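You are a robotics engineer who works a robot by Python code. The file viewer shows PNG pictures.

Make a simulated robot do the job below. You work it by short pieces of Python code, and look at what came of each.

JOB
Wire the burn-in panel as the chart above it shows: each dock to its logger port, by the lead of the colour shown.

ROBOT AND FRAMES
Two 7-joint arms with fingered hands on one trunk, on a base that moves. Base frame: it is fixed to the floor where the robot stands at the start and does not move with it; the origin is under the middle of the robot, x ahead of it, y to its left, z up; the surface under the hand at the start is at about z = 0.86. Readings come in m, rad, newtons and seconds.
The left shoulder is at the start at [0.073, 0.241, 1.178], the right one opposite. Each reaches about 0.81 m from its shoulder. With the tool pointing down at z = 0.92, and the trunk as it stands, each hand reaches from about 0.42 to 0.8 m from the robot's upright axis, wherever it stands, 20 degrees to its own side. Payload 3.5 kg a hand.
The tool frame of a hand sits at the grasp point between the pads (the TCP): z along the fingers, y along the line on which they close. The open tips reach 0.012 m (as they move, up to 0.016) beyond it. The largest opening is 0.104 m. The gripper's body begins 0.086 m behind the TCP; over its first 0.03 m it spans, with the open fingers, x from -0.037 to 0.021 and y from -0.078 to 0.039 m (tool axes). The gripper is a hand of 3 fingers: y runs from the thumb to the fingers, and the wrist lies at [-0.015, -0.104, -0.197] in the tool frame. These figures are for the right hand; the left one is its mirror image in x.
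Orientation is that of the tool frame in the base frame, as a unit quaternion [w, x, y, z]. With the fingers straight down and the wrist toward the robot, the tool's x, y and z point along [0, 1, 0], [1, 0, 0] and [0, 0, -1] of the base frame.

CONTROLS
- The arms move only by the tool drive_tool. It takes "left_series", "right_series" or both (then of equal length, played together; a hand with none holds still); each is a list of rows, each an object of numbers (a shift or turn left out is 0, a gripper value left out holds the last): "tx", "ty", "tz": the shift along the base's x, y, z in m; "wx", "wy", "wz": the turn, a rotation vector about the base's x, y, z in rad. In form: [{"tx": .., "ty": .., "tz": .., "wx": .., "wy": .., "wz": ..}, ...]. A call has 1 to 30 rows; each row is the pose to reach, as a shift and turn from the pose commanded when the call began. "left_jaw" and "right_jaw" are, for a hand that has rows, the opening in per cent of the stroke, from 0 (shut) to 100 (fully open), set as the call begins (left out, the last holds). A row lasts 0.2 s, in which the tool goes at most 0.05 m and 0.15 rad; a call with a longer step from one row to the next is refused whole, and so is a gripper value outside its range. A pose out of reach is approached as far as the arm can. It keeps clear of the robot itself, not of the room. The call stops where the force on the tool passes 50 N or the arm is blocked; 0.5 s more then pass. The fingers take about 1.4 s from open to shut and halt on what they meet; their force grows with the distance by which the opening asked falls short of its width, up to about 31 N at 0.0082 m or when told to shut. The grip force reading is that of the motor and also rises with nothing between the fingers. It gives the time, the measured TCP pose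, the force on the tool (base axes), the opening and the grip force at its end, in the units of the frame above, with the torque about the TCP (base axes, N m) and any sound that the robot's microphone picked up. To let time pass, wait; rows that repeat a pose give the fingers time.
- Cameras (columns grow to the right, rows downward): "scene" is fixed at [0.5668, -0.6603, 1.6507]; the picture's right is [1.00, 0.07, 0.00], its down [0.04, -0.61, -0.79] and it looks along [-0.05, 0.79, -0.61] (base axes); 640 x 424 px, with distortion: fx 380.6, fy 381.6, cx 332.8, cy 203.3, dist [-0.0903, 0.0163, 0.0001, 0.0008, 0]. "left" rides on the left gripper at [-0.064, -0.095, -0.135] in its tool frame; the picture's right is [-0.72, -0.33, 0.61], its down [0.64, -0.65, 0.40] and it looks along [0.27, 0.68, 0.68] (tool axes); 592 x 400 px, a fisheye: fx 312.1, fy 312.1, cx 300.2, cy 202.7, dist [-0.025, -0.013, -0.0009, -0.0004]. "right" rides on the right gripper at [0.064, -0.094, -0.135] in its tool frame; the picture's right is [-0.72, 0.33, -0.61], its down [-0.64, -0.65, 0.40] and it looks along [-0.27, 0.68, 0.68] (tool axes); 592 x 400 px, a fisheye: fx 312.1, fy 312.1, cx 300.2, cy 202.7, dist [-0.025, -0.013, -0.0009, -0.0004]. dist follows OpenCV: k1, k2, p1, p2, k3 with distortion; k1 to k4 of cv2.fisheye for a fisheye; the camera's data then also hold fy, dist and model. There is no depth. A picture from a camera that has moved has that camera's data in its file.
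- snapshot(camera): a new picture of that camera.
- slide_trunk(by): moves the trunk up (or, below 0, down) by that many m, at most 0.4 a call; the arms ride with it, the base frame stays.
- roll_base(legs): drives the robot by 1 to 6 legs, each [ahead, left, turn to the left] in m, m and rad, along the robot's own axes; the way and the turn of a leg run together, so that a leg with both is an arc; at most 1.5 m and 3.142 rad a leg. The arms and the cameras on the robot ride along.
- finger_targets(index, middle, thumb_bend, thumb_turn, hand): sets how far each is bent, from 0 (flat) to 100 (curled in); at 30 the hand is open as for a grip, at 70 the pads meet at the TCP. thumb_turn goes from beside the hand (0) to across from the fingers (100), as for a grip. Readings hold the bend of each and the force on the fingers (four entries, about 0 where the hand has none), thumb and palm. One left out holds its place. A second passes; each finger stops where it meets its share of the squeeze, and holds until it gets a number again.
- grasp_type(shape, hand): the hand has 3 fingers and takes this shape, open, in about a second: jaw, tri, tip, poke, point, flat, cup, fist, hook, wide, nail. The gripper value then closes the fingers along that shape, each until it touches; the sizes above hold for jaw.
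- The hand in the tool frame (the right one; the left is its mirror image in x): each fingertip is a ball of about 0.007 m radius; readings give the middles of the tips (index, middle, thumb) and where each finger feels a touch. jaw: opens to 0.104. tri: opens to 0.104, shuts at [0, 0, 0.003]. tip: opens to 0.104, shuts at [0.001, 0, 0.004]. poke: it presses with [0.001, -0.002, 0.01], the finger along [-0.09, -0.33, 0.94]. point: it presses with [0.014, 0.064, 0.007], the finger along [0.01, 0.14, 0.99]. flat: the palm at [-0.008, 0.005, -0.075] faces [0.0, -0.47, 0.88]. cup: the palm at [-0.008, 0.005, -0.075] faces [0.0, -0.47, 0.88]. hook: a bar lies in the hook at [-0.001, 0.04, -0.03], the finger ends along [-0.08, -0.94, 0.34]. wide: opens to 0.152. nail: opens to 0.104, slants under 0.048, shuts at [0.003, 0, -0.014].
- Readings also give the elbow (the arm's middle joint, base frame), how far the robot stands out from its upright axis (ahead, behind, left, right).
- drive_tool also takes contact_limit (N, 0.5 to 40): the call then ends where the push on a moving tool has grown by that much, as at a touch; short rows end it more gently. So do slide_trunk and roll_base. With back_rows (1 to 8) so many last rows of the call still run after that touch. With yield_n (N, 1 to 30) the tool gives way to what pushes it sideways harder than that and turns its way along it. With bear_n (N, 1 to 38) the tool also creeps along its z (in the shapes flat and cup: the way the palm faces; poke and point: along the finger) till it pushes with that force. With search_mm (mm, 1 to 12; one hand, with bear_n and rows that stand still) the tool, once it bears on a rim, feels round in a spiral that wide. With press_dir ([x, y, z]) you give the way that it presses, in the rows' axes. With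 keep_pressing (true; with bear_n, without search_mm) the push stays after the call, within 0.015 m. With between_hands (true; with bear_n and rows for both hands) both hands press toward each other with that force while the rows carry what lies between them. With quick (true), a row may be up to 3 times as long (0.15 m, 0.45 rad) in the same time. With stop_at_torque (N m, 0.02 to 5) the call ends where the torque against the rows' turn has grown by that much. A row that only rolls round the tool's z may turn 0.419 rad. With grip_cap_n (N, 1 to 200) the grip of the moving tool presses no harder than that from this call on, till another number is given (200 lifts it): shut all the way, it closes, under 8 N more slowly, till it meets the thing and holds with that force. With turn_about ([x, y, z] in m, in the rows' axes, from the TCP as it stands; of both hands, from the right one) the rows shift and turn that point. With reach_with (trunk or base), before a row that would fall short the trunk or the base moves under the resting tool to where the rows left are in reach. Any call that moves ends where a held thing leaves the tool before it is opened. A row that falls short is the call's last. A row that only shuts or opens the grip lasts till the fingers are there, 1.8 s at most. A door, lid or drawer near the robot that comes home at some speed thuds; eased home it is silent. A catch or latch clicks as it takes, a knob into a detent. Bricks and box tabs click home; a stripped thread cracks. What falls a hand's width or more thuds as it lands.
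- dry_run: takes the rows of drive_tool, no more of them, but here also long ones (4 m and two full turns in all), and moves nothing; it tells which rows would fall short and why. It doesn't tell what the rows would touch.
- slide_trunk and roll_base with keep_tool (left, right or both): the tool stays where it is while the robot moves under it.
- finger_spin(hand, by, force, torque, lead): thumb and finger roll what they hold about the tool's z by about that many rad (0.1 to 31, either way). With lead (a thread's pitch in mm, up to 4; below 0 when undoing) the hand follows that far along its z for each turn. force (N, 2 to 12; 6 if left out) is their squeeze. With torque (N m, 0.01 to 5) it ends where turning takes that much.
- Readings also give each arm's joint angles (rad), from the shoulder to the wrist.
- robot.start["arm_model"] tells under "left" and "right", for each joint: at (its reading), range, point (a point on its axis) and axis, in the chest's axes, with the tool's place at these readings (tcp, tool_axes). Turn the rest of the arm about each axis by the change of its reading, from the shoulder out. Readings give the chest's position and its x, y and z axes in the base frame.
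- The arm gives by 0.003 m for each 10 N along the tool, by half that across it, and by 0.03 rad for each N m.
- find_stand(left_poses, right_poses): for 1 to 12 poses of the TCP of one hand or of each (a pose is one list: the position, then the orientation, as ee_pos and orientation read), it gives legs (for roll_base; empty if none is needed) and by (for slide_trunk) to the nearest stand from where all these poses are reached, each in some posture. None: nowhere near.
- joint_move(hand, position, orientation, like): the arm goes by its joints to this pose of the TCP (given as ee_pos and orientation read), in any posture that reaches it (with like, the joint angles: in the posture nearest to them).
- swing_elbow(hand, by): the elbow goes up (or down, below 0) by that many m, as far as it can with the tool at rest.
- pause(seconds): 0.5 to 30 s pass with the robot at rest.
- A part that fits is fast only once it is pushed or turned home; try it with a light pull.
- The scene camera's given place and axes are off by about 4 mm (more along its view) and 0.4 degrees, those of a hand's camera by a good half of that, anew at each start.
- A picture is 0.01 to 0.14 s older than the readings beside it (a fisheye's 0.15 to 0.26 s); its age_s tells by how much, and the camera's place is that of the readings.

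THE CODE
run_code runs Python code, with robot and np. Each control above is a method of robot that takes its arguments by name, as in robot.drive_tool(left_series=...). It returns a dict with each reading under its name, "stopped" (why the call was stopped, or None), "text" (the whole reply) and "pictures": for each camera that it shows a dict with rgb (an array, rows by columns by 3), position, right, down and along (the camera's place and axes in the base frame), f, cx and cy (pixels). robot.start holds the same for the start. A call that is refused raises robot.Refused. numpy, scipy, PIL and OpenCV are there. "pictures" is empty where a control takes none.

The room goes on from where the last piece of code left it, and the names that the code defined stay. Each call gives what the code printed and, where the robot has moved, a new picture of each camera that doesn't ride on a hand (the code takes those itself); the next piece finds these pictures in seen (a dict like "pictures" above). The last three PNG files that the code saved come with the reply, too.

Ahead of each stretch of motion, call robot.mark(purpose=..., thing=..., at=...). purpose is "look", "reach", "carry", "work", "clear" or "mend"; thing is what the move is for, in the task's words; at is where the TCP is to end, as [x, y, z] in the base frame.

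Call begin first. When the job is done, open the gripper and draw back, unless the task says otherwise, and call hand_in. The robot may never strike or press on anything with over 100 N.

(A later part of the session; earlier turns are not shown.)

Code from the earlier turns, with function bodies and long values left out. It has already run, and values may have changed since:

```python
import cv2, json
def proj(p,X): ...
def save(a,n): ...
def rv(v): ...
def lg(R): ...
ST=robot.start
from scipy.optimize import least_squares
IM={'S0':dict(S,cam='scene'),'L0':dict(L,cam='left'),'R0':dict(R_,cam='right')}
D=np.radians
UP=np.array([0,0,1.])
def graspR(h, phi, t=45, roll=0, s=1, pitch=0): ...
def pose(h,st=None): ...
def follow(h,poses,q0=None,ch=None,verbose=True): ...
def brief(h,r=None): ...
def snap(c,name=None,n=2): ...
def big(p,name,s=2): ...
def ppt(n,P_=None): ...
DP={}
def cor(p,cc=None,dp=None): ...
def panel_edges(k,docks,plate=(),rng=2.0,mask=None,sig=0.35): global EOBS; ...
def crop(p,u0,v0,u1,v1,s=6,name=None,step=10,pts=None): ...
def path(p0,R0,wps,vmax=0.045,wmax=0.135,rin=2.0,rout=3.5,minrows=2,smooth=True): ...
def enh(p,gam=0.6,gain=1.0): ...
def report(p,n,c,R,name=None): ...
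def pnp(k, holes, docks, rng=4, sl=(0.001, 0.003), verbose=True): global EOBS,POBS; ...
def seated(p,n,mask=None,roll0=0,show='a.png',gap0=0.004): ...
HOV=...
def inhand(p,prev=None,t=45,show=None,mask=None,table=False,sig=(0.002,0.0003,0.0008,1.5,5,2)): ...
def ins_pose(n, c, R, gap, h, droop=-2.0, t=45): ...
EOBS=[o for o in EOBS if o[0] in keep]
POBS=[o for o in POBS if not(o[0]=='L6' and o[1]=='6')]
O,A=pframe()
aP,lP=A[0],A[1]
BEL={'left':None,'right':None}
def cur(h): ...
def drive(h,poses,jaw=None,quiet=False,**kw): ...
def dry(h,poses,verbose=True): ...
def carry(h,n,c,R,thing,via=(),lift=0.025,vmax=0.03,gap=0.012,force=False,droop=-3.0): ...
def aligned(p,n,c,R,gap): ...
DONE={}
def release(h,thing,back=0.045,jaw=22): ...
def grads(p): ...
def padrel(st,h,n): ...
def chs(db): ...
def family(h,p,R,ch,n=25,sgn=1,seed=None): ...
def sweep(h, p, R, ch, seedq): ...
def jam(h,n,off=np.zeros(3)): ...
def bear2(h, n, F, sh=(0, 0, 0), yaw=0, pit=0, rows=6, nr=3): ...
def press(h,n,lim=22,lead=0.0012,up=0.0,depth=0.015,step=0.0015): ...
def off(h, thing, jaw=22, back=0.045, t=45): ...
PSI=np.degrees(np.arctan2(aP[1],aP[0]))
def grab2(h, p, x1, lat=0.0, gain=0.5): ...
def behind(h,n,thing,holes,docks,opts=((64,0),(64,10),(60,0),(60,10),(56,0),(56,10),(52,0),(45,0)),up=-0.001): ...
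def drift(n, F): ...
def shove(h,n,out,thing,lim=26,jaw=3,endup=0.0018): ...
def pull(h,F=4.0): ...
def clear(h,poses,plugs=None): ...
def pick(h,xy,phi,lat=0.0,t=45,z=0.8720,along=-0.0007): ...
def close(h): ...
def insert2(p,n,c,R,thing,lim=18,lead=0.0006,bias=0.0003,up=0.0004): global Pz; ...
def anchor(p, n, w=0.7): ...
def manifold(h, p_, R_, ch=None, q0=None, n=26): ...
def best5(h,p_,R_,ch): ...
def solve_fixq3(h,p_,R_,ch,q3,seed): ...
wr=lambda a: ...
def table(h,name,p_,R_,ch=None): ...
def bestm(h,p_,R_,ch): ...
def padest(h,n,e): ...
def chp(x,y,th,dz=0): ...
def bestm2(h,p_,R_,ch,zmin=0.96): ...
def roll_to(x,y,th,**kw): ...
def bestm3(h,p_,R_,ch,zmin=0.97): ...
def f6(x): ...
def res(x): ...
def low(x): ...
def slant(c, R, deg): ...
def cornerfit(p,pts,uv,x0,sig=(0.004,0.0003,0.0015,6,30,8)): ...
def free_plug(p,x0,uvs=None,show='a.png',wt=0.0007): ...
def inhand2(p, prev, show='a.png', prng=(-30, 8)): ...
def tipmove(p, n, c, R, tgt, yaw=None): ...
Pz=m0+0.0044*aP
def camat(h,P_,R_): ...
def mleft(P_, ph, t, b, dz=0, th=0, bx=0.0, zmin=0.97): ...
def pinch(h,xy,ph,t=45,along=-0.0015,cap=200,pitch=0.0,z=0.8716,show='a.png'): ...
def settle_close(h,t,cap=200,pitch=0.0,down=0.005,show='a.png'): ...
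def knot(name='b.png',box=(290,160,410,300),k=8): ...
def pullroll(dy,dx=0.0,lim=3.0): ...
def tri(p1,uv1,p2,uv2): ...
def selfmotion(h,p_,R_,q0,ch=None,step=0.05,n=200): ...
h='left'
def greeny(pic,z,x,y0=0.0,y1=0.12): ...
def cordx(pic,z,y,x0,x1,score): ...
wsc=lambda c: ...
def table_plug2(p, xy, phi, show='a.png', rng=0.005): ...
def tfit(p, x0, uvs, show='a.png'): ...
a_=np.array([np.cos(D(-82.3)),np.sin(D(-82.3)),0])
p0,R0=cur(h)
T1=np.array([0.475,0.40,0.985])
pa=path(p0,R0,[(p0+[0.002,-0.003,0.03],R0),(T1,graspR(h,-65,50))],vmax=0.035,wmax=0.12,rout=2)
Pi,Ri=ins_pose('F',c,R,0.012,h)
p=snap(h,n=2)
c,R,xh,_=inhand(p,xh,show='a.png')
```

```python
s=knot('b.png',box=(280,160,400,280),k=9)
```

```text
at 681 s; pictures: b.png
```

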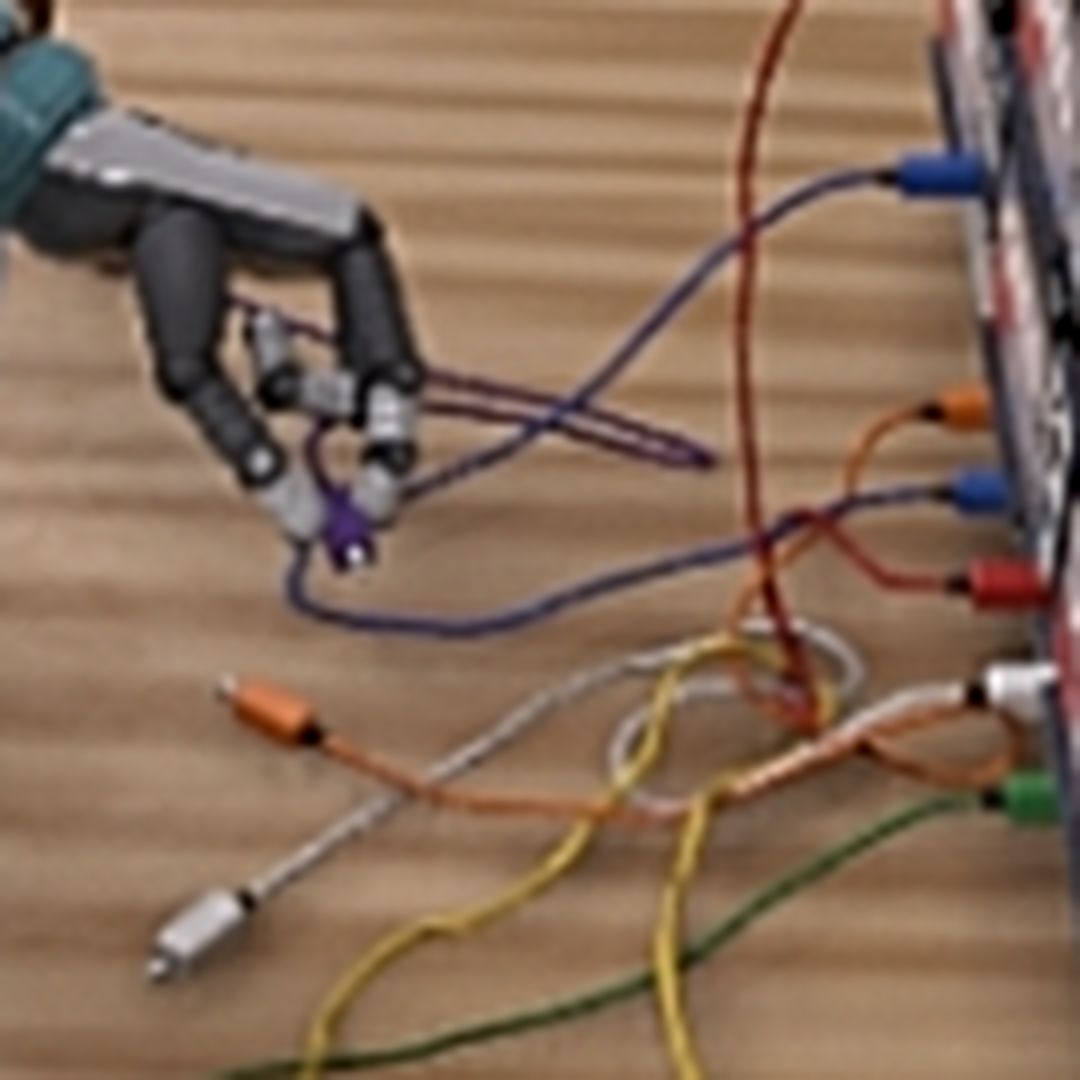

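```python
Pi,Ri=ins_pose('F',c,R,0.012,h,droop=0); p0,R0=cur(h)
via=[(np.array([0.545,0.085,0.975]),graspR(h,-35,49)),(np.array([0.625,0.058,0.93]),graspR(h,-3,48))]
pa=path(p0,R0,via+[(Pi-0.02*aP+[0,0,0.005],Ri),(Pi,Ri)],vmax=0.03); print(clear(h,pa+[ins_pose('F',c,R,-0.0095,h,droop=0)])); follow(h,pa)
p=carry(h,'F',c,R,'purple plug to port F',via=via,lift=0,droop=0)
if p: big(p,'b.png'); c,R,xh,_=inhand(p,xh,show='a.png')
```

```text
(0.0054, 14, 12, 'panel')
  max err 0.0090 min margin 0.00 end q [ 0.97 -0.25 -0.38  1.34 -0.87 -1.75  2.11] elbow [0.312 0.057 0.912]
rows 14
left hand would fall short: row 2, 3 (row 2: joint 4 at its end (1 is at the shoulder); short by 0.016 m and 0.105 rad; another posture of the arm reaches the last pose; with reach_with the robot looks for a place from which the rows are in reach)
at 681 s; pictures: scene
```

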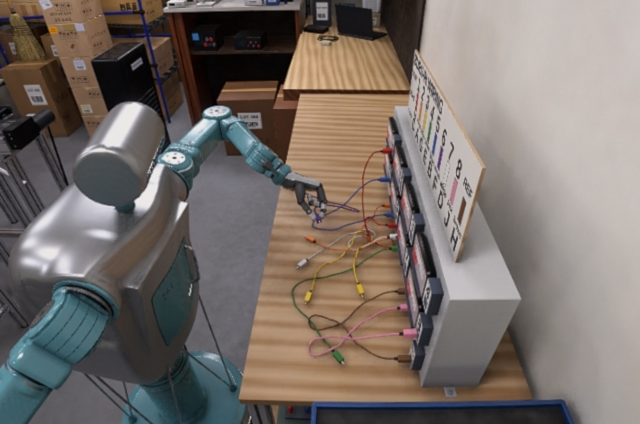

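```python
via=[(np.array([0.525,0.09,0.972]),graspR(h,-57,49)),(np.array([0.585,0.062,0.95]),graspR(h,-33,48)),(np.array([0.635,0.058,0.922]),graspR(h,-3,47))]
pa=path(p0,R0,via+[(Pi-0.02*aP+[0,0,0.005],Ri),(Pi,Ri)],vmax=0.03); print(clear(h,pa))
p=carry(h,'F',c,R,'purple plug to port F',via=via,lift=0,droop=0)
if p: big(p,'b.png'); c,R,xh,_=inhand(p,xh,show='a.png')
```

```text
(0.0118, 14, 1, 'E')
rows 15
every row is in reach
t=684.3 stop=None p=[0.6754 0.0578 0.903 ] F=[-0.3, 0.3, 0.3] T=[-0.02, 0.05, -0.02] w=0.012 g=31.0 ff=[27.7, 0.0, 0.1, 0.0, 27.6, 0.0]
   tips [[-0.0006, 0.0126, 0.0034], [0.0081, -0.0024, -0.0586], [-0.0008, -0.0098, 0.0018]] q [1.569, 0.213, -1.491, 1.342, 0.442, -1.936, 2.937]
    left_touch: [[-0.0011, 0.0089, 0.0035], -, [-0.0009, -0.0042, 0.0022]] | left joints allow a turn about the tool's z of: [6.283, -0.349]
in hand: mm [15.98 -0.01 -3.21] deg [-2.7  1.5 -0.8] sd [0.18 0.25 0.34] [0.8 1.1 1.3] rms 0.87 n 25 tip(a,l,up) [27.9  0.6 -5.2]
at 684 s; pictures: scene, b.png, a.png
```

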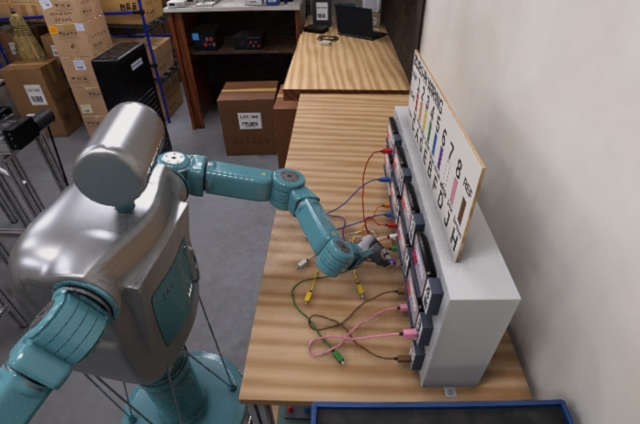

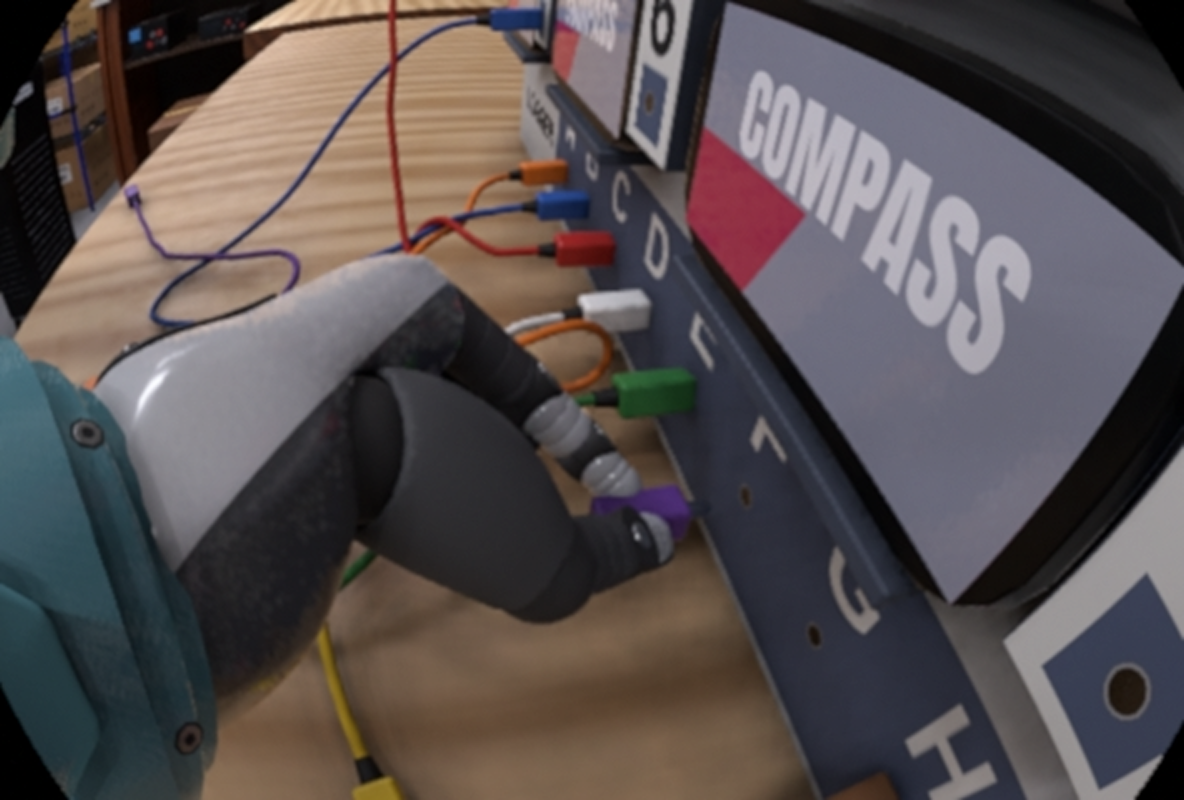

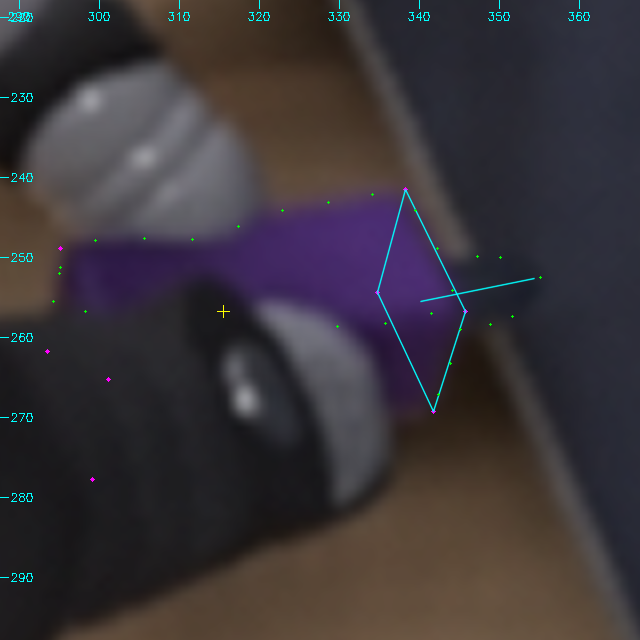

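```python
pnp(p['name'],['F','G','7','6'],['6','7'],rng=5,sl=(0.002,0.005)); anchor(p,'F'); e,a,tp,tR=report(p,'F',c,R,'a.png')
Pa,Ra=aligned(p,'F',c,R,0.004); r=dry(h,[(Pa,Ra),(Pa+0.016*aP,Ra)]); print(np.degrees(lg(Ra@cur(h)[1].T)))
```

```text
pnp L271 holes [('F', [0.0, -0.7]), ('G', [-0.5, -1.6]), ('7', [0.3, 0.1]), ('6', [0.6, 1.1])] edges 21 rms 0.82 slack [-0.1  0.6 -0.4 -0.9 -0.3 -0.4]
anchor [-0.   0.7] [-0.   -0.32]
tip - socket (a,l,up) mm [-12.43  -0.6   -1.01] yaw,elev deg [1.1 0.2] | vision tool - reading mm [-0.4 -0.2  0.5]
every row is in reach
[ 2.3513  0.3802 -1.07  ]
at 684 s; pictures: scene, a.png
```

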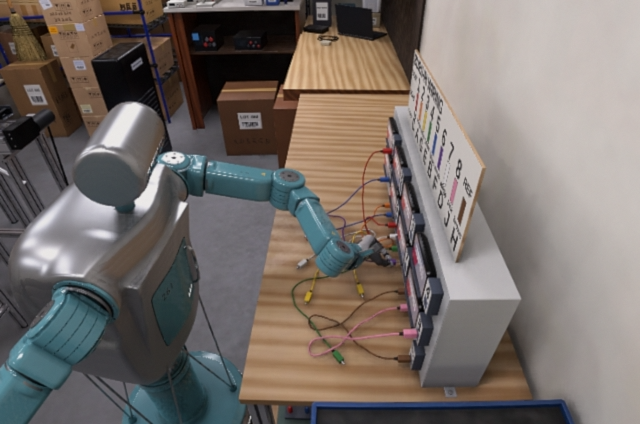

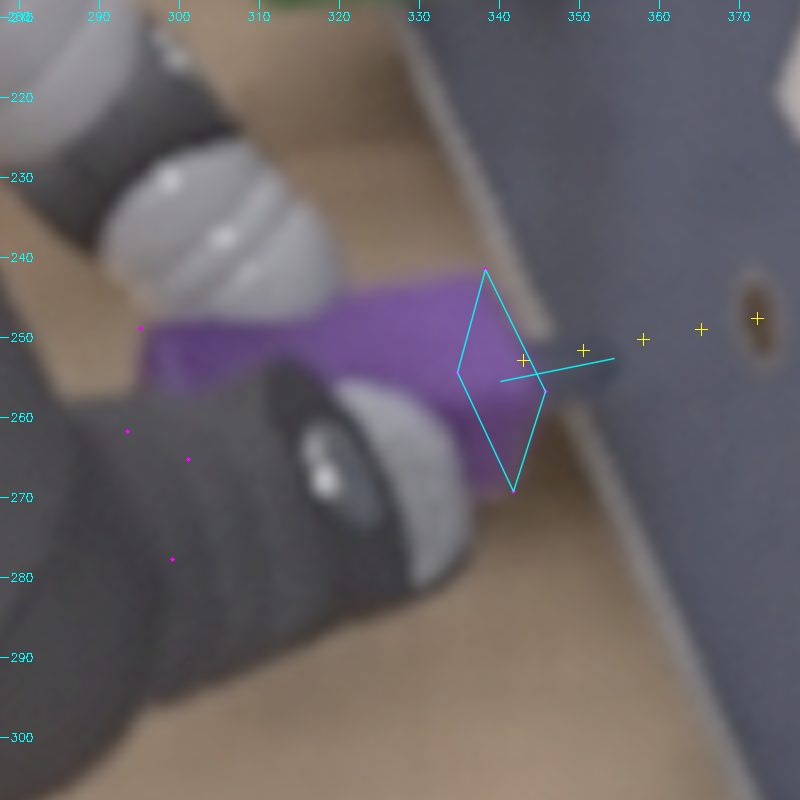

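```python
k=p['name']; print([(o[1],np.round(o[2],1)) for o in POBS if o[0]==k]); 
e_=[o for o in EOBS if o[0]==k]; pc=cor(p)
for o in e_:
    X=ppt(o[1])*(1-o[3])+ppt(o[2])*o[3]; print(o[1],o[2],round(o[3],2),np.round(o[4],1),round(float((proj(pc,X)-o[4])@o[5]),2))
b=[o for o in POBS if o[0]==k]; Xb=np.array([ppt(o[1]) for o in b]); ub=np.array([o[2] for o in b])
s_=least_squares(lambda x:np.r_[x/np.repeat((0.002,0.005),3),((proj(cor(IM[k],None,{k:x}),Xb)-ub)/0.3).ravel()],np.zeros(6),x_scale=0.001); print((s_.x*1e3).round(1),(s_.fun[6:]*0.3).round(1))
q=enh(p); ims=[]
for o in b: u,v=o[2]; ims.append(crop(q,u-20,v-20,u+20,v+20,7,pts=[o[2],proj(pc,ppt(o[1]))]))
save(np.hstack(ims),'a.png')
```

```text
[('F', array([372.2, 247.8])), ('G', array([406.8, 317.6])), ('7', array([561.3, 342.1])), ('6', array([324.2,  50.6]))]
6.TR 6.BR 0.2 [345.    4.8] -0.2
6.TR 6.BR 0.5 [339.8  36.3] -0.16
6.TR 6.BR 0.8 [334.7  67. ] -0.28
6.BR 6.BL 0.2 [327.5  81.1] 0.34
6.BR 6.BL 0.5 [321.5  75. ] 0.13
6.BR 6.BL 0.8 [316.3  69.3] 0.11
6.BL 6.TL 0.2 [314.8  49.6] -0.19
6.BL 6.TL 0.5 [318.6  23.5] -0.08
6.tl 6.tr 0.3 [325.1  33.5] -0.59
6.tl 6.tr 0.7 [330.1  36.8] -0.63
6.tr 6.br 0.3 [331.7  51.4] 0.26
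6.tr 6.br 0.7 [329.4  65. ] 0.37
6.br 6.bl 0.3 [325.   70.5] 0.32
6.br 6.bl 0.7 [320.4  66. ] 0.3
6.bl 6.tl 0.3 [317.9  54.5] -0.18
6.bl 6.tl 0.7 [319.9  42. ] -0.01
7.BR 7.BL 0.5 [524.9 367. ] 0.98
7.BR 7.BL 0.8 [509.9 336.9] 0.91
7.tl 7.tr 0.3 [583.3 304.1] -1.18
7.br 7.bl 0.3 [540.  373.1] 0.16
7.br 7.bl 0.7 [528.4 348.4] 0.19
[  2.    1.8   0.2   5.7 -10.6  -1.1] [ 0.1 -0.4 -0.6 -0.8  0.5  0.3  0.   0.9]
at 684 s; pictures: a.png
```

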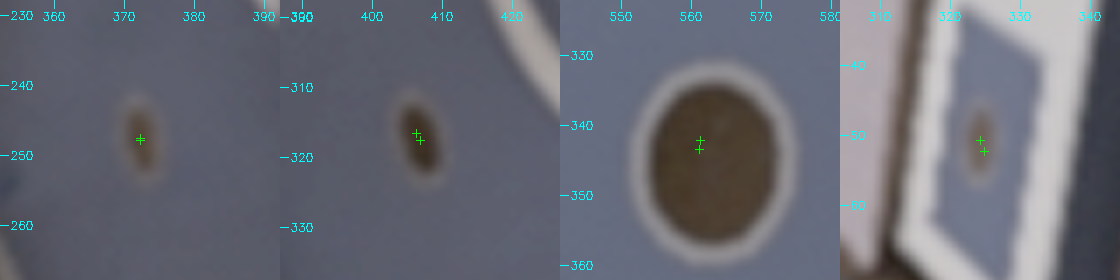

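```python
def blob(p,n,uv=None):
    # centre of a socket's brown bore by colour, for near, large holes
    pc=cor(p); uv=proj(pc,ppt(n)) if uv is None else np.array(uv); r_=max(np.linalg.norm(proj(pc,ppt(n)+0.003*v)-proj(pc,ppt(n))) for v in (lP,UP))
    w=int(r_*1.5+4); u0,v0=int(uv[0])-w,int(uv[1])-w; a=p['rgb'][max(v0,0):v0+2*w+1,max(u0,0):u0+2*w+1].astype(np.float32); a=cv2.resize(a,None,fx=4,fy=4,interpolation=cv2.INTER_CUBIC)
    g=a[...,2]; lo=g.min(); hi=np.median(np.r_[g[0],g[-1],g[:,0],g[:,-1]]); m=(g<lo+0.6*(hi-lo)).astype(np.uint8); nl,lab=cv2.connectedComponents(m)
    c_=np.array(g.shape)//2; ys,xs=np.nonzero(lab); i=np.argmin((ys-c_[0])**2+(xs-c_[1])**2); ys,xs=np.nonzero(lab==lab[ys[i],xs[i]])
    return np.array([(xs.mean()+0.5)/4-0.5+max(u0,0),(ys.mean()+0.5)/4-0.5+max(v0,0)])
def pnp2(p,holes,docks,big_=(),rng=5,sl=(0.002,0.005)):
    global POBS
    k=p['name']; pnp(k,[n for n in holes if n not in big_],docks,rng=rng,sl=sl,verbose=False)
    POBS=[o for o in POBS if not(o[0]==k and o[1] in big_)]+[(k,n,blob(p,n)) for n in big_]
    for it in range(2):
        b=[o for o in POBS if o[0]==k]; e=[o for o in EOBS if o[0]==k]
        Xb=np.array([ppt(o[1]) for o in b]).reshape(-1,3); ub=np.array([o[2] for o in b]).reshape(-1,2)
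        Xe=np.array([ppt(o[1])*(1-o[3])+ppt(o[2])*o[3] for o in e]).reshape(-1,3); ue=np.array([o[4] for o in e]).reshape(-1,2); ne=np.array([o[5] for o in e]).reshape(-1,2)
        rob=lambda a: a/(1+(a/2)**2)**0.42
        def res(x):
            q=cor(IM[k],None,{k:x}); r=[x/np.repeat(sl,3),rob(((proj(q,Xb)-ub)/0.3).ravel())]
            if len(e): r.append(rob(((proj(q,Xe)-ue)*ne).sum(1)/0.5))
            return np.concatenate(r)
        s_=least_squares(res,DP.get(k,np.zeros(6)),x_scale=0.001); DP[k]=s_.x
        if it==0: panel_edges(k,docks,rng=2)
    print('pnp',k,[(o[1],np.round(proj(cor(p),ppt(o[1]))-o[2],1).tolist()) for o in b],'edges',len(e),'rms %.2f'%np.sqrt(np.mean(s_.fun**2)),'slack',np.round(s_.x*1e3,1))
print([blob(p,n).round(1) for n in 'FG76'])
pnp2(p,['F','G','7','6'],['6','7'],big_=['7']); anchor(p,'F'); e,a,tp,tR=report(p,'F',c,R,'a.png')
```

```text
[array([372.4, 247.9]), array([406.7, 317.5]), array([563. , 345.4]), array([324.2,  50.8])]
pnp L271 [('F', [0.1, 0.2]), ('G', [-0.2, -0.2]), ('6', [0.5, 0.8]), ('7', [0.1, 0.1])] edges 25 rms 0.57 slack [-0.2 -0.1  0.7 -2.2  0.9 -0.2]
anchor [-0.1 -0.2] [0.07 0.07]
tip - socket (a,l,up) mm [-11.98   0.04  -1.63] yaw,elev deg [1.  0.2] | vision tool - reading mm [-0.   0.5 -0.2]
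at 684 s; pictures: a.png
```

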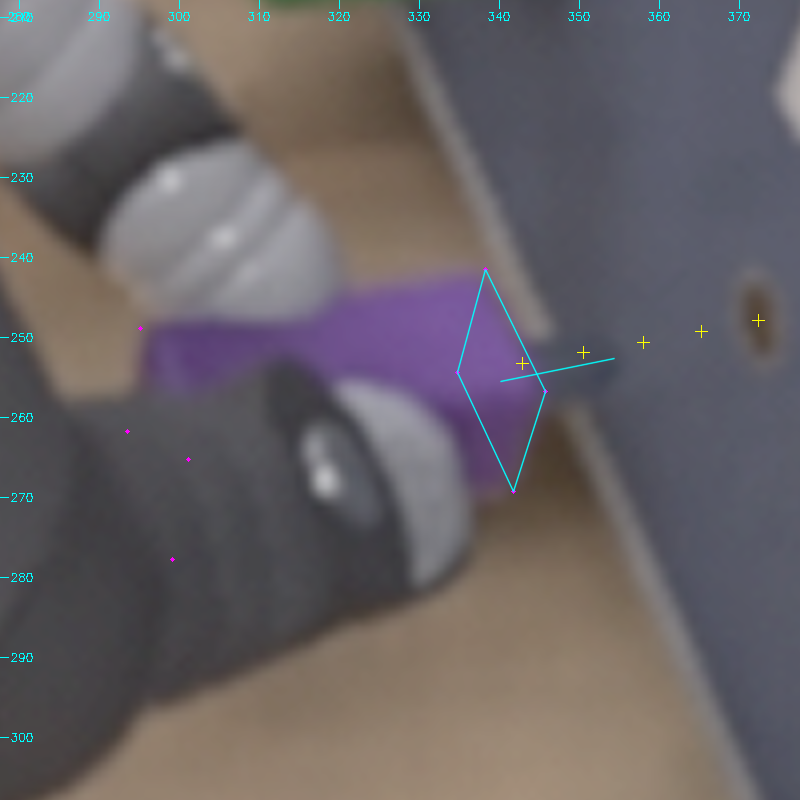

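```python
def near(h,n,p,c,R,tgt=(-0.004,0,0.0003),yaw=None,rows=3):
    Pa,Ra=tipmove(p,n,c,R,tgt,yaw); p0,R0=cur(h); dr=lg(Ra@R0.T)
    drive(h,[(p0+(Pa-p0)*f,rv(dr*f)@R0) for f in ((0.45,0.85,1) if rows==3 else np.arange(1,rows+1)/rows)]); return snap(h,n=3)
robot.mark(purpose='work',thing='purple plug into port F',at=(cur(h)[0]+0.0215*aP).tolist())
p=near(h,'F',p,c,R); c,R,xh,_=inhand(p,xh,show='b.png'); pnp2(p,['F','G','7','6'],['6','7'],big_=['7']); anchor(p,'F'); e,a,tp,tR=report(p,'F',c,R,'a.png')
```

```text
t=685.1 stop=None p=[0.6833 0.0595 0.9057] F=[1.1, -0.3, -0.2] T=[0.01, -0.03, 0.0] w=0.012 g=30.8 ff=[27.8, 0.0, 0.1, 0.0, 27.7, 0.1]
   tips [[-0.0006, 0.0126, 0.0034], [0.0081, -0.0024, -0.0586], [-0.0013, -0.0094, 0.0011]] q [1.578, 0.211, -1.487, 1.314, 0.438, -1.904, 2.911]
    left_touch: [[-0.0014, 0.009, 0.0025], -, [-0.0016, -0.0042, 0.0025]] | left joints allow a turn about the tool's z of: [6.283, -1.222]
in hand: mm [15.49  0.02 -3.66] deg [-2.6  2.5 -2. ] sd [0.21 0.27 0.35] [0.9 1.1 1.3] rms 1.04 n 24 tip(a,l,up) [27.3  0.7 -5.6]
pnp L272 [('F', [2.0, -0.1]), ('G', [-0.1, -0.0]), ('6', [0.2, 0.8]), ('7', [0.2, 0.0])] edges 26 rms 0.63 slack [ 0.1 -0.8  0.4 -1.6  1.6 -0.7]
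anchor [-2.   0.1] [ 0.86 -0.04]
tip - socket (a,l,up) mm [-3.31  0.48  1.34] yaw,elev deg [ 0.2 -0.8] | vision tool - reading mm [1.2 0.1 0.5]
at 685 s; pictures: scene, b.png, a.png
```

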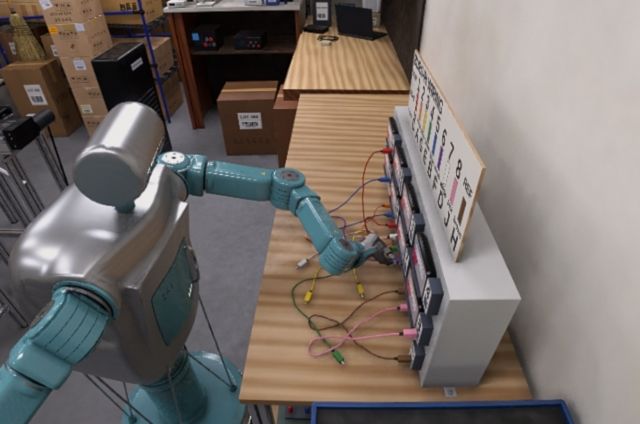

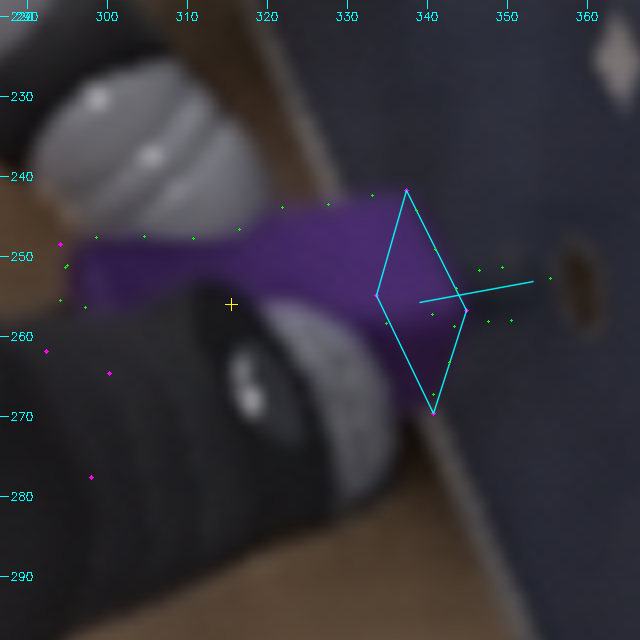

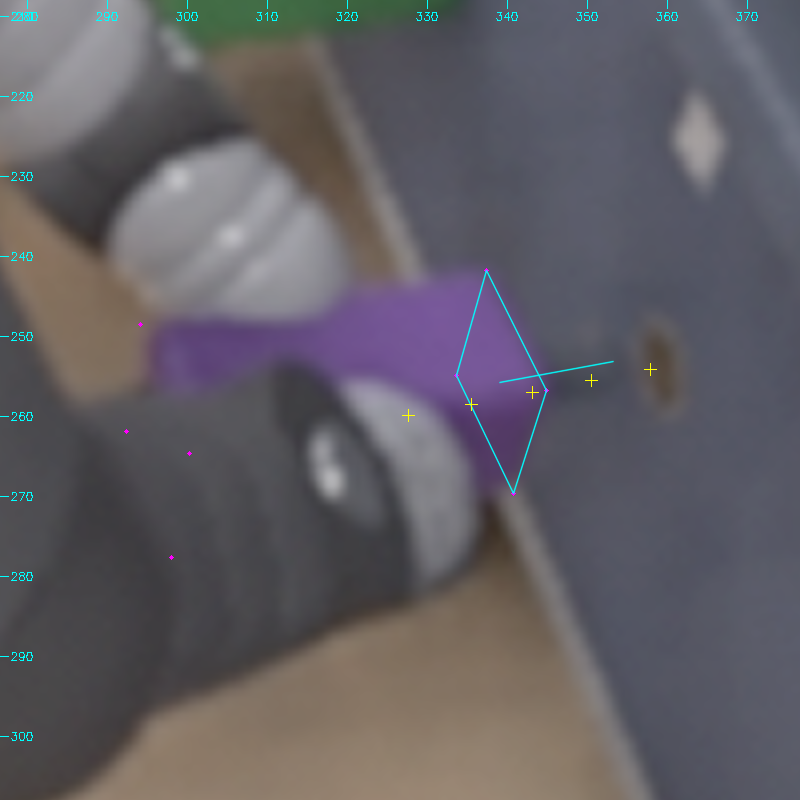

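```python
del DP[p['name']]; pnp2(p,['G','7','6'],['6','7'],big_=['7']); e,a,tp,tR=report(p,'F',c,R)
def push(h,n,e,lim=16,more=9,depth=0.014,gain=1.0,up=0.0):
    global Pz
    p0,R0=cur(h); m0=pose(h)[0]; cx=-gain*(e[1]*lP+e[2]*UP)+up*UP; gap=-e[0]; Pz=m0+gap*aP+cx
    N=int(np.ceil((gap+depth-0.004)/0.002)); dr=-drift(n,14)*lP
    pa=[(p0+cx,R0)]+[(p0+cx+aP*0.002*i+dr*np.clip((0.002*i-gap-0.001)/0.008,0,1),R0) for i in range(1,N+1)]
    r=drive(h,pa,contact_limit=lim); ok='snap' in r['text']; d=(pose(h)[0]-Pz)@A.T
    print('depth,l,up mm',np.round(d*1e3,1),'pad',*padrel(ST,h,n),'SNAP' if ok else 'no snap'); jam(h,n); return ok,d
def more(h,n,lim=9,mm=10,sh=(0,0,0)):
    p0,R0=cur(h); N=int(mm/1.5); sh=np.array(sh)@A
    r=drive(h,[(p0+aP*0.0015*i+sh*min(i/3,1)-drift(n,lim)*lP*i/N,R0) for i in range(1,N+1)],contact_limit=lim); ok='snap' in r['text']; d=(pose(h)[0]-Pz)@A.T
    print('depth,l,up mm',np.round(d*1e3,1),'pad',*padrel(ST,h,n),'SNAP' if ok else 'no snap'); jam(h,n); return ok,d
ok,d=push(h,'F',e,gain=0.6); p=snap(h,n=1); crop(enh(p),280,210,380,300,8,'a.png')
```

```text
pnp L272 [('F', [2.0, -0.1]), ('G', [-0.1, -0.0]), ('6', [0.2, 0.8]), ('7', [0.2, 0.0])] edges 26 rms 0.63 slack [ 0.1 -0.8  0.4 -1.6  1.6 -0.7]
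tip - socket (a,l,up) mm [-4.14  0.69  1.21] yaw,elev deg [ 0.2 -0.8] | vision tool - reading mm [0.4 0.2 0.4]
t=687.6 stop=None p=[0.6953 0.0604 0.9056] F=[-8.8, 1.1, 0.5] T=[0.0, -0.02, 0.1] w=0.0121 g=31.3 ff=[28.2, 0.0, 0.0, 0.1, 26.6, 0.0]
   tips [[-0.0012, 0.0124, 0.0038], [0.0081, -0.0024, -0.0586], [0.0011, -0.0084, 0.0005]] q [1.581, 0.178, -1.484, 1.225, 0.431, -1.862, 2.882]
    left_touch: [[-0.0006, 0.0087, 0.0027], -, [-0.0003, -0.0032, 0.0014]] | left joints allow a turn about the tool's z of: [6.283, -1.222]
depth,l,up mm [7.9 0.6 0.6] pad [-18.3   1.1   4.2] [-8.7  1.6  0.5] no snap
F [-8.7  1.6  0.5] M at mouth [-0.011 -0.058  0.057]
at 688 s; pictures: scene, a.png
```

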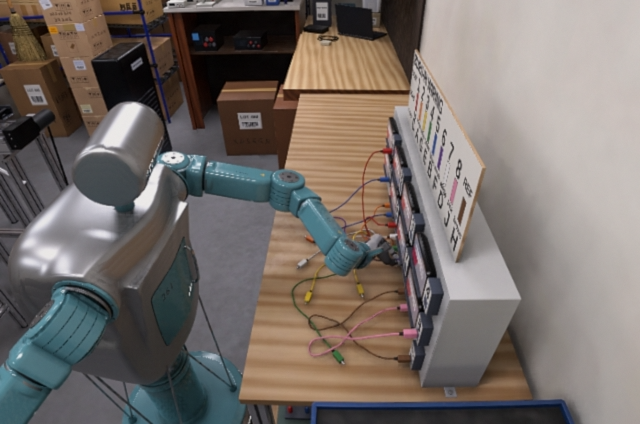

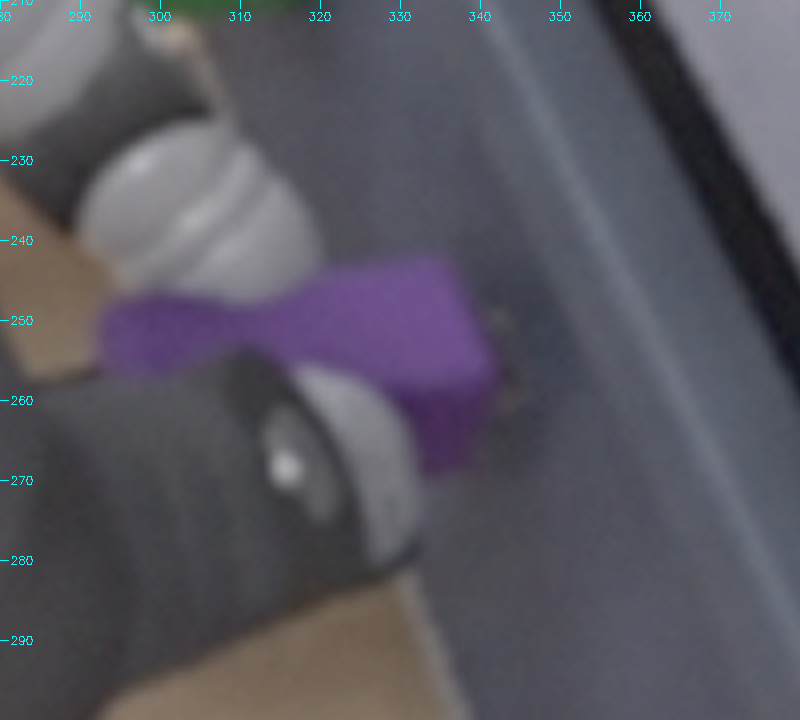

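```python
ok,d=more(h,'F',lim=13,mm=10,sh=(0,0,-0.0004)); p=snap(h,n=1); crop(enh(p),280,210,380,300,8,'a.png')
```

```text
t=689.1 stop=None p=[0.7001 0.0582 0.9078] F=[-20.7, -0.7, 1.2] T=[-0.06, 0.05, 0.16] w=0.012 g=31.6 ff=[29.1, 0.0, 0.0, 0.0, 28.9, 0.1]
   tips [[-0.0012, 0.0124, 0.0038], [0.0081, -0.0024, -0.0586], [0.0029, -0.0066, 0.0009]] q [1.583, 0.164, -1.48, 1.185, 0.428, -1.838, 2.866]
    left_touch: [[0.0001, 0.0091, 0.0032], -, [0.0035, -0.0033, 0.0012]] | left joints allow a turn about the tool's z of: [6.283, -1.222] | heard: snap
depth,l,up mm [12.6 -1.9  2.8] pad [-14.6  -0.9   5.2] [-20.7   0.5   1.2] SNAP
F [-20.7   0.5   1.2] M at mouth [-0.066 -0.089  0.074]
at 689 s; pictures: scene, a.png
```

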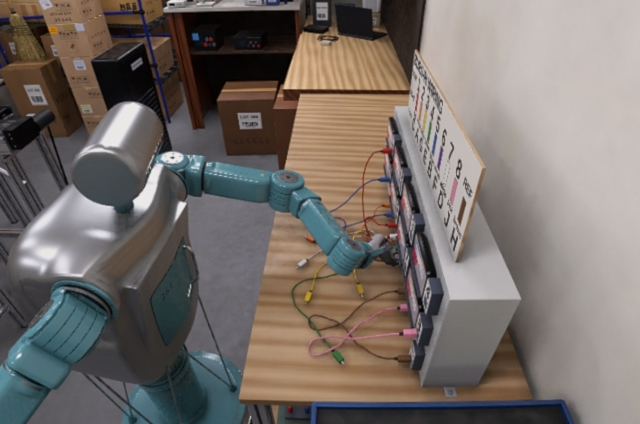

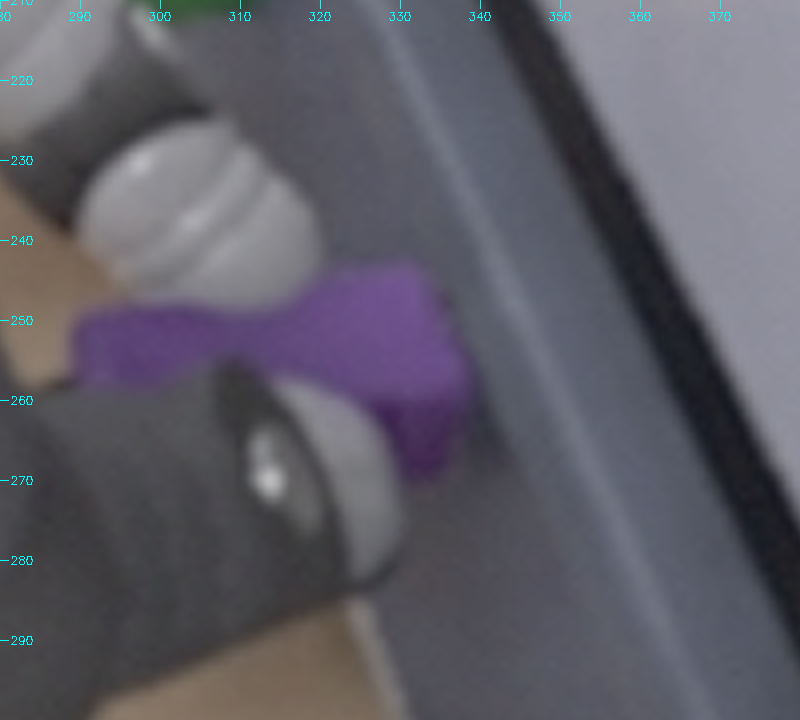

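```python
f=pull(h,2.5)
if f>0.8:
    release(h,'purple plug in F'); p=snap(h,n=3); pnp2(p,['G','7','6'],['6','7'],big_=['7']); x,b=seated(p,'F',HOV[h],0,gap0=0.001,show='a.png'); DONE['F']=x; big(p,'b.png'); s=knot('c.png',box=(280,160,410,310),k=8)
```

```text
pull: cmd 11.6 mm, moved 1.3 mm, force along 1.9 N [ 1.9 -1.7  2.3] None []
t=691.6 stop=None p=[0.6633 0.0574 0.936 ] F=[-0.7, 0.6, -0.1] T=[0.02, 0.01, 0.0] w=0.0249 g=0.1 ff=[0.0, 0.1, 0.1, 0.0, 0.0, 0.0]
   tips [[0.0001, 0.018, 0.0032], [0.0086, -0.0038, -0.0477], [-0.0009, -0.0195, 0.0023]] q [1.613, 0.244, -1.463, 1.44, 0.466, -2.005, 2.915]
    left joints allow a turn about the tool's z of: [6.283, 0.0]
pnp L275 [('G', [-0.1, -0.2]), ('6', [0.4, 0.5]), ('7', [0.2, -0.0])] edges 33 rms 0.46 slack [-0.5  0.8  0.7 -2.1  1.7  1.4]
seated F gap,l,up mm [2.18 0.02 0.02] deg [0.8 0.7 2.4] sd [0.36 0.23 0.35] [1.3 2.3 1.2] rms 0.68
at 692 s; pictures: scene, a.png, b.png, c.png
```

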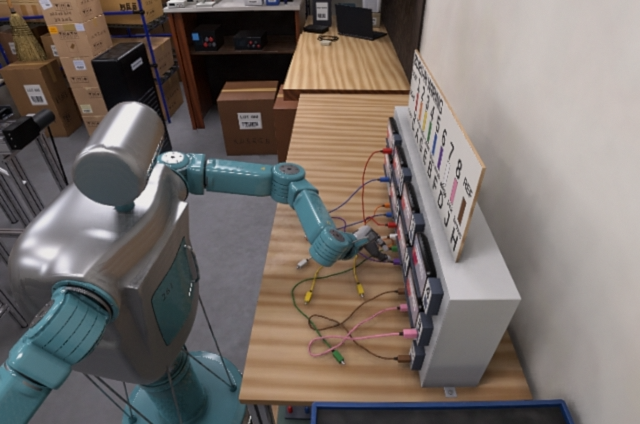

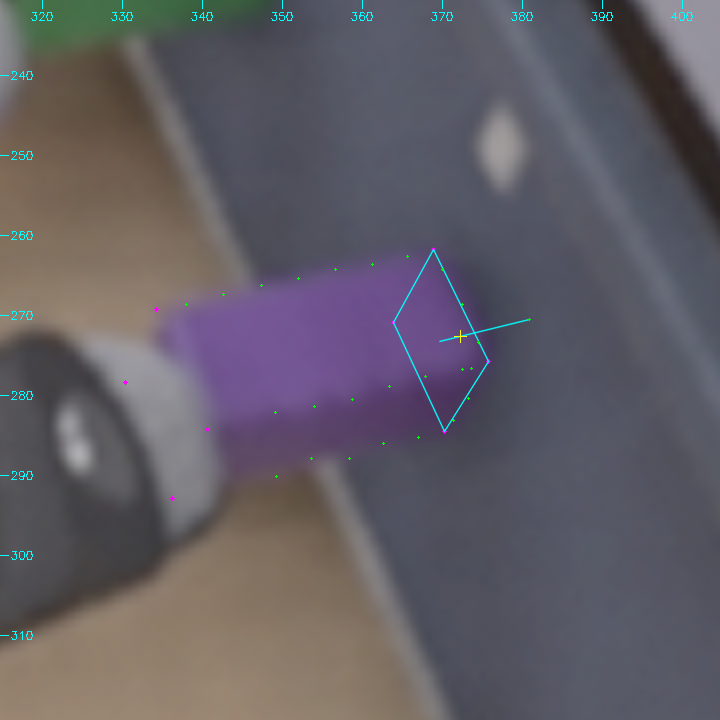

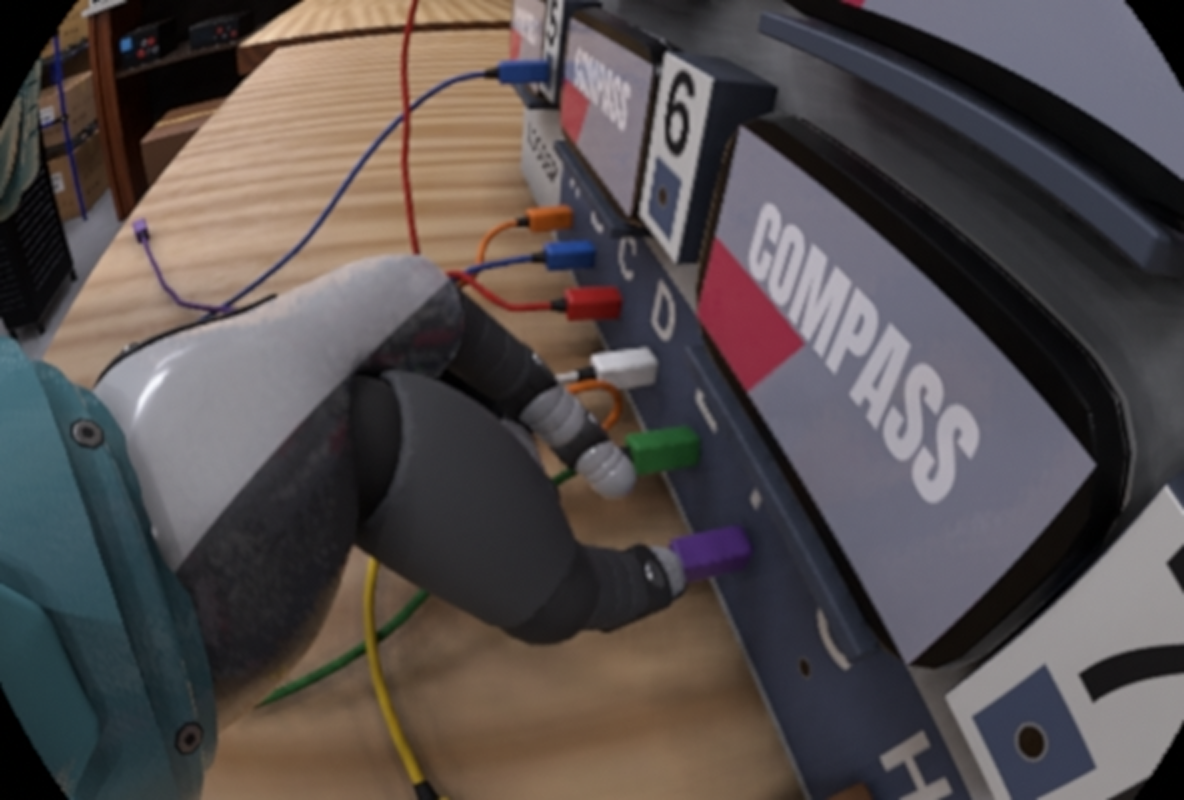

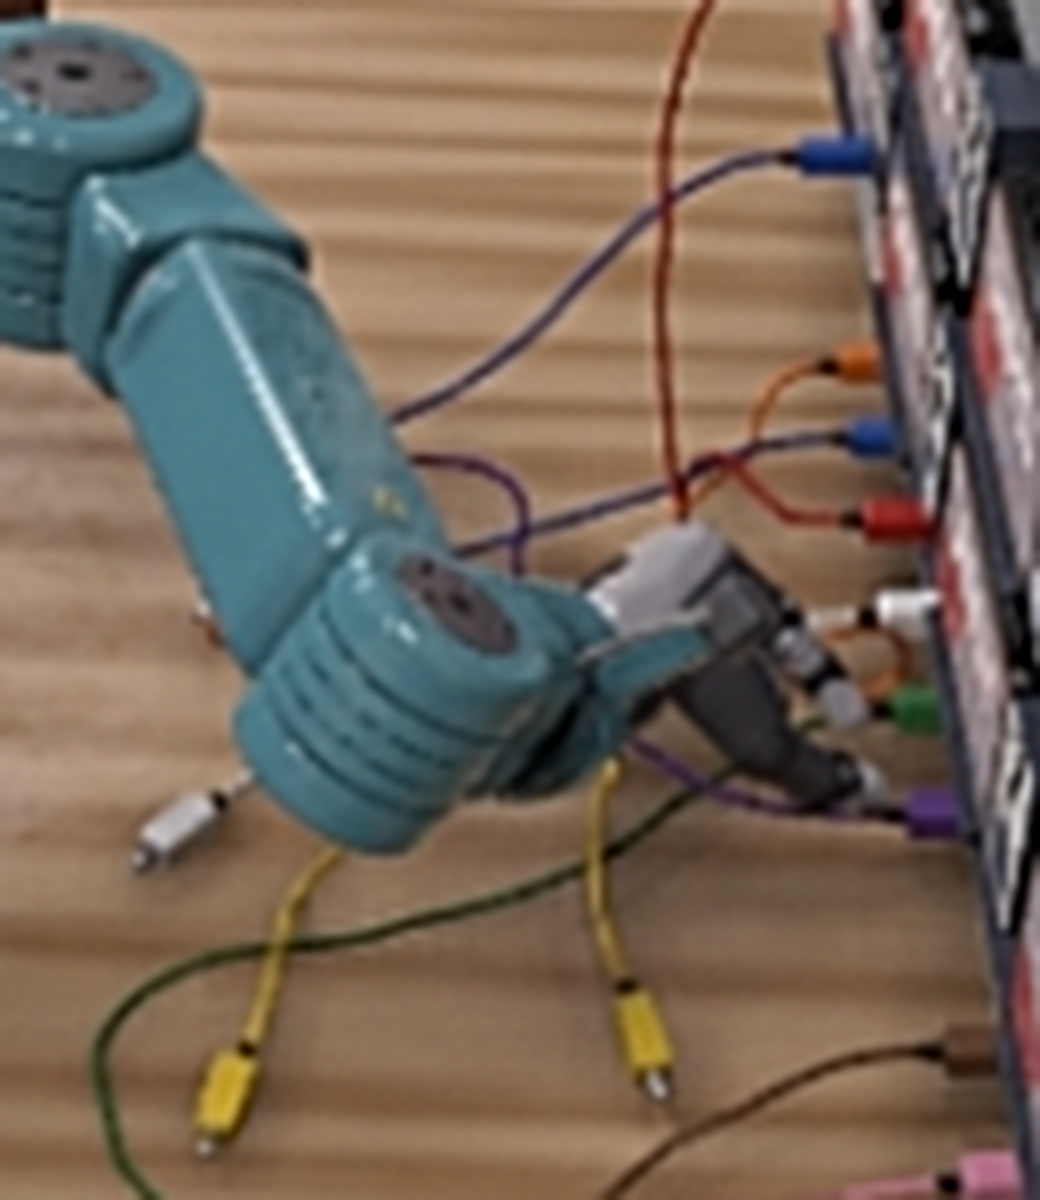

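```python
ims=[]
for n in 'FEDCB':
    x,b=seated(p,n,HOV[h],0,gap0=0.001,show=None)
    pc=cor(p); u,v=proj(pc,ppt(n)-0.012*aP); pts=[proj(pc,ppt(n)-a*aP+sl*0.006*lP+su*0.006*UP) for a in (0,0.0267) for sl,su in ((1,1),(-1,1),(-1,-1))]
    ims.append(crop(enh(p),u-30,v-20,u+30,v+20,9,pts=pts))
save(np.vstack([np.hstack(ims[:2]),np.hstack(ims[2:4])]),'a.png'); print({k:np.round(v[0]*1e3,2) for k,v in DONE.items() if v is not None and np.ndim(v)})
```

```text
seated F gap,l,up mm [2.18 0.02 0.02] deg [0.8 0.7 2.4] sd [0.36 0.23 0.35] [1.3 2.3 1.2] rms 0.68
seated E gap,l,up mm [ 0.    0.09 -0.01] deg [ -2.8  -4.  -15.8] sd [0.29 0.28 0.31] [1.6 1.8 1.2] rms 0.86
seated D gap,l,up mm [ 0.43 -0.04 -0.01] deg [-2.5 -5.1  0.6] sd [0.24 0.3  0.28] [1.5 1.3 1.4] rms 0.77
seated C gap,l,up mm [0.07 0.25 0.3 ] deg [-7.8 -3.9  7.3] sd [0.18 0.34 0.26] [1.4 1.1 1.6] rms 0.84
seated B gap,l,up mm [0.19 0.09 0.09] deg [-3.2 -3.1  1.4] sd [0.22 0.36 0.26] [1.9 1.2 1.6] rms 0.92
{'H': np.float64(1.57), 'REF': np.float64(1.35), 'E': np.float64(0.18), 'J': np.float64(1.25), '8': np.float64(1.01), 'B': np.float64(0.68), 'C': np.float64(0.66), '5': np.float64(1.9), '1': np.float64(0.78), 'F': np.float64(2.18)}
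at 692 s; pictures: a.png
```

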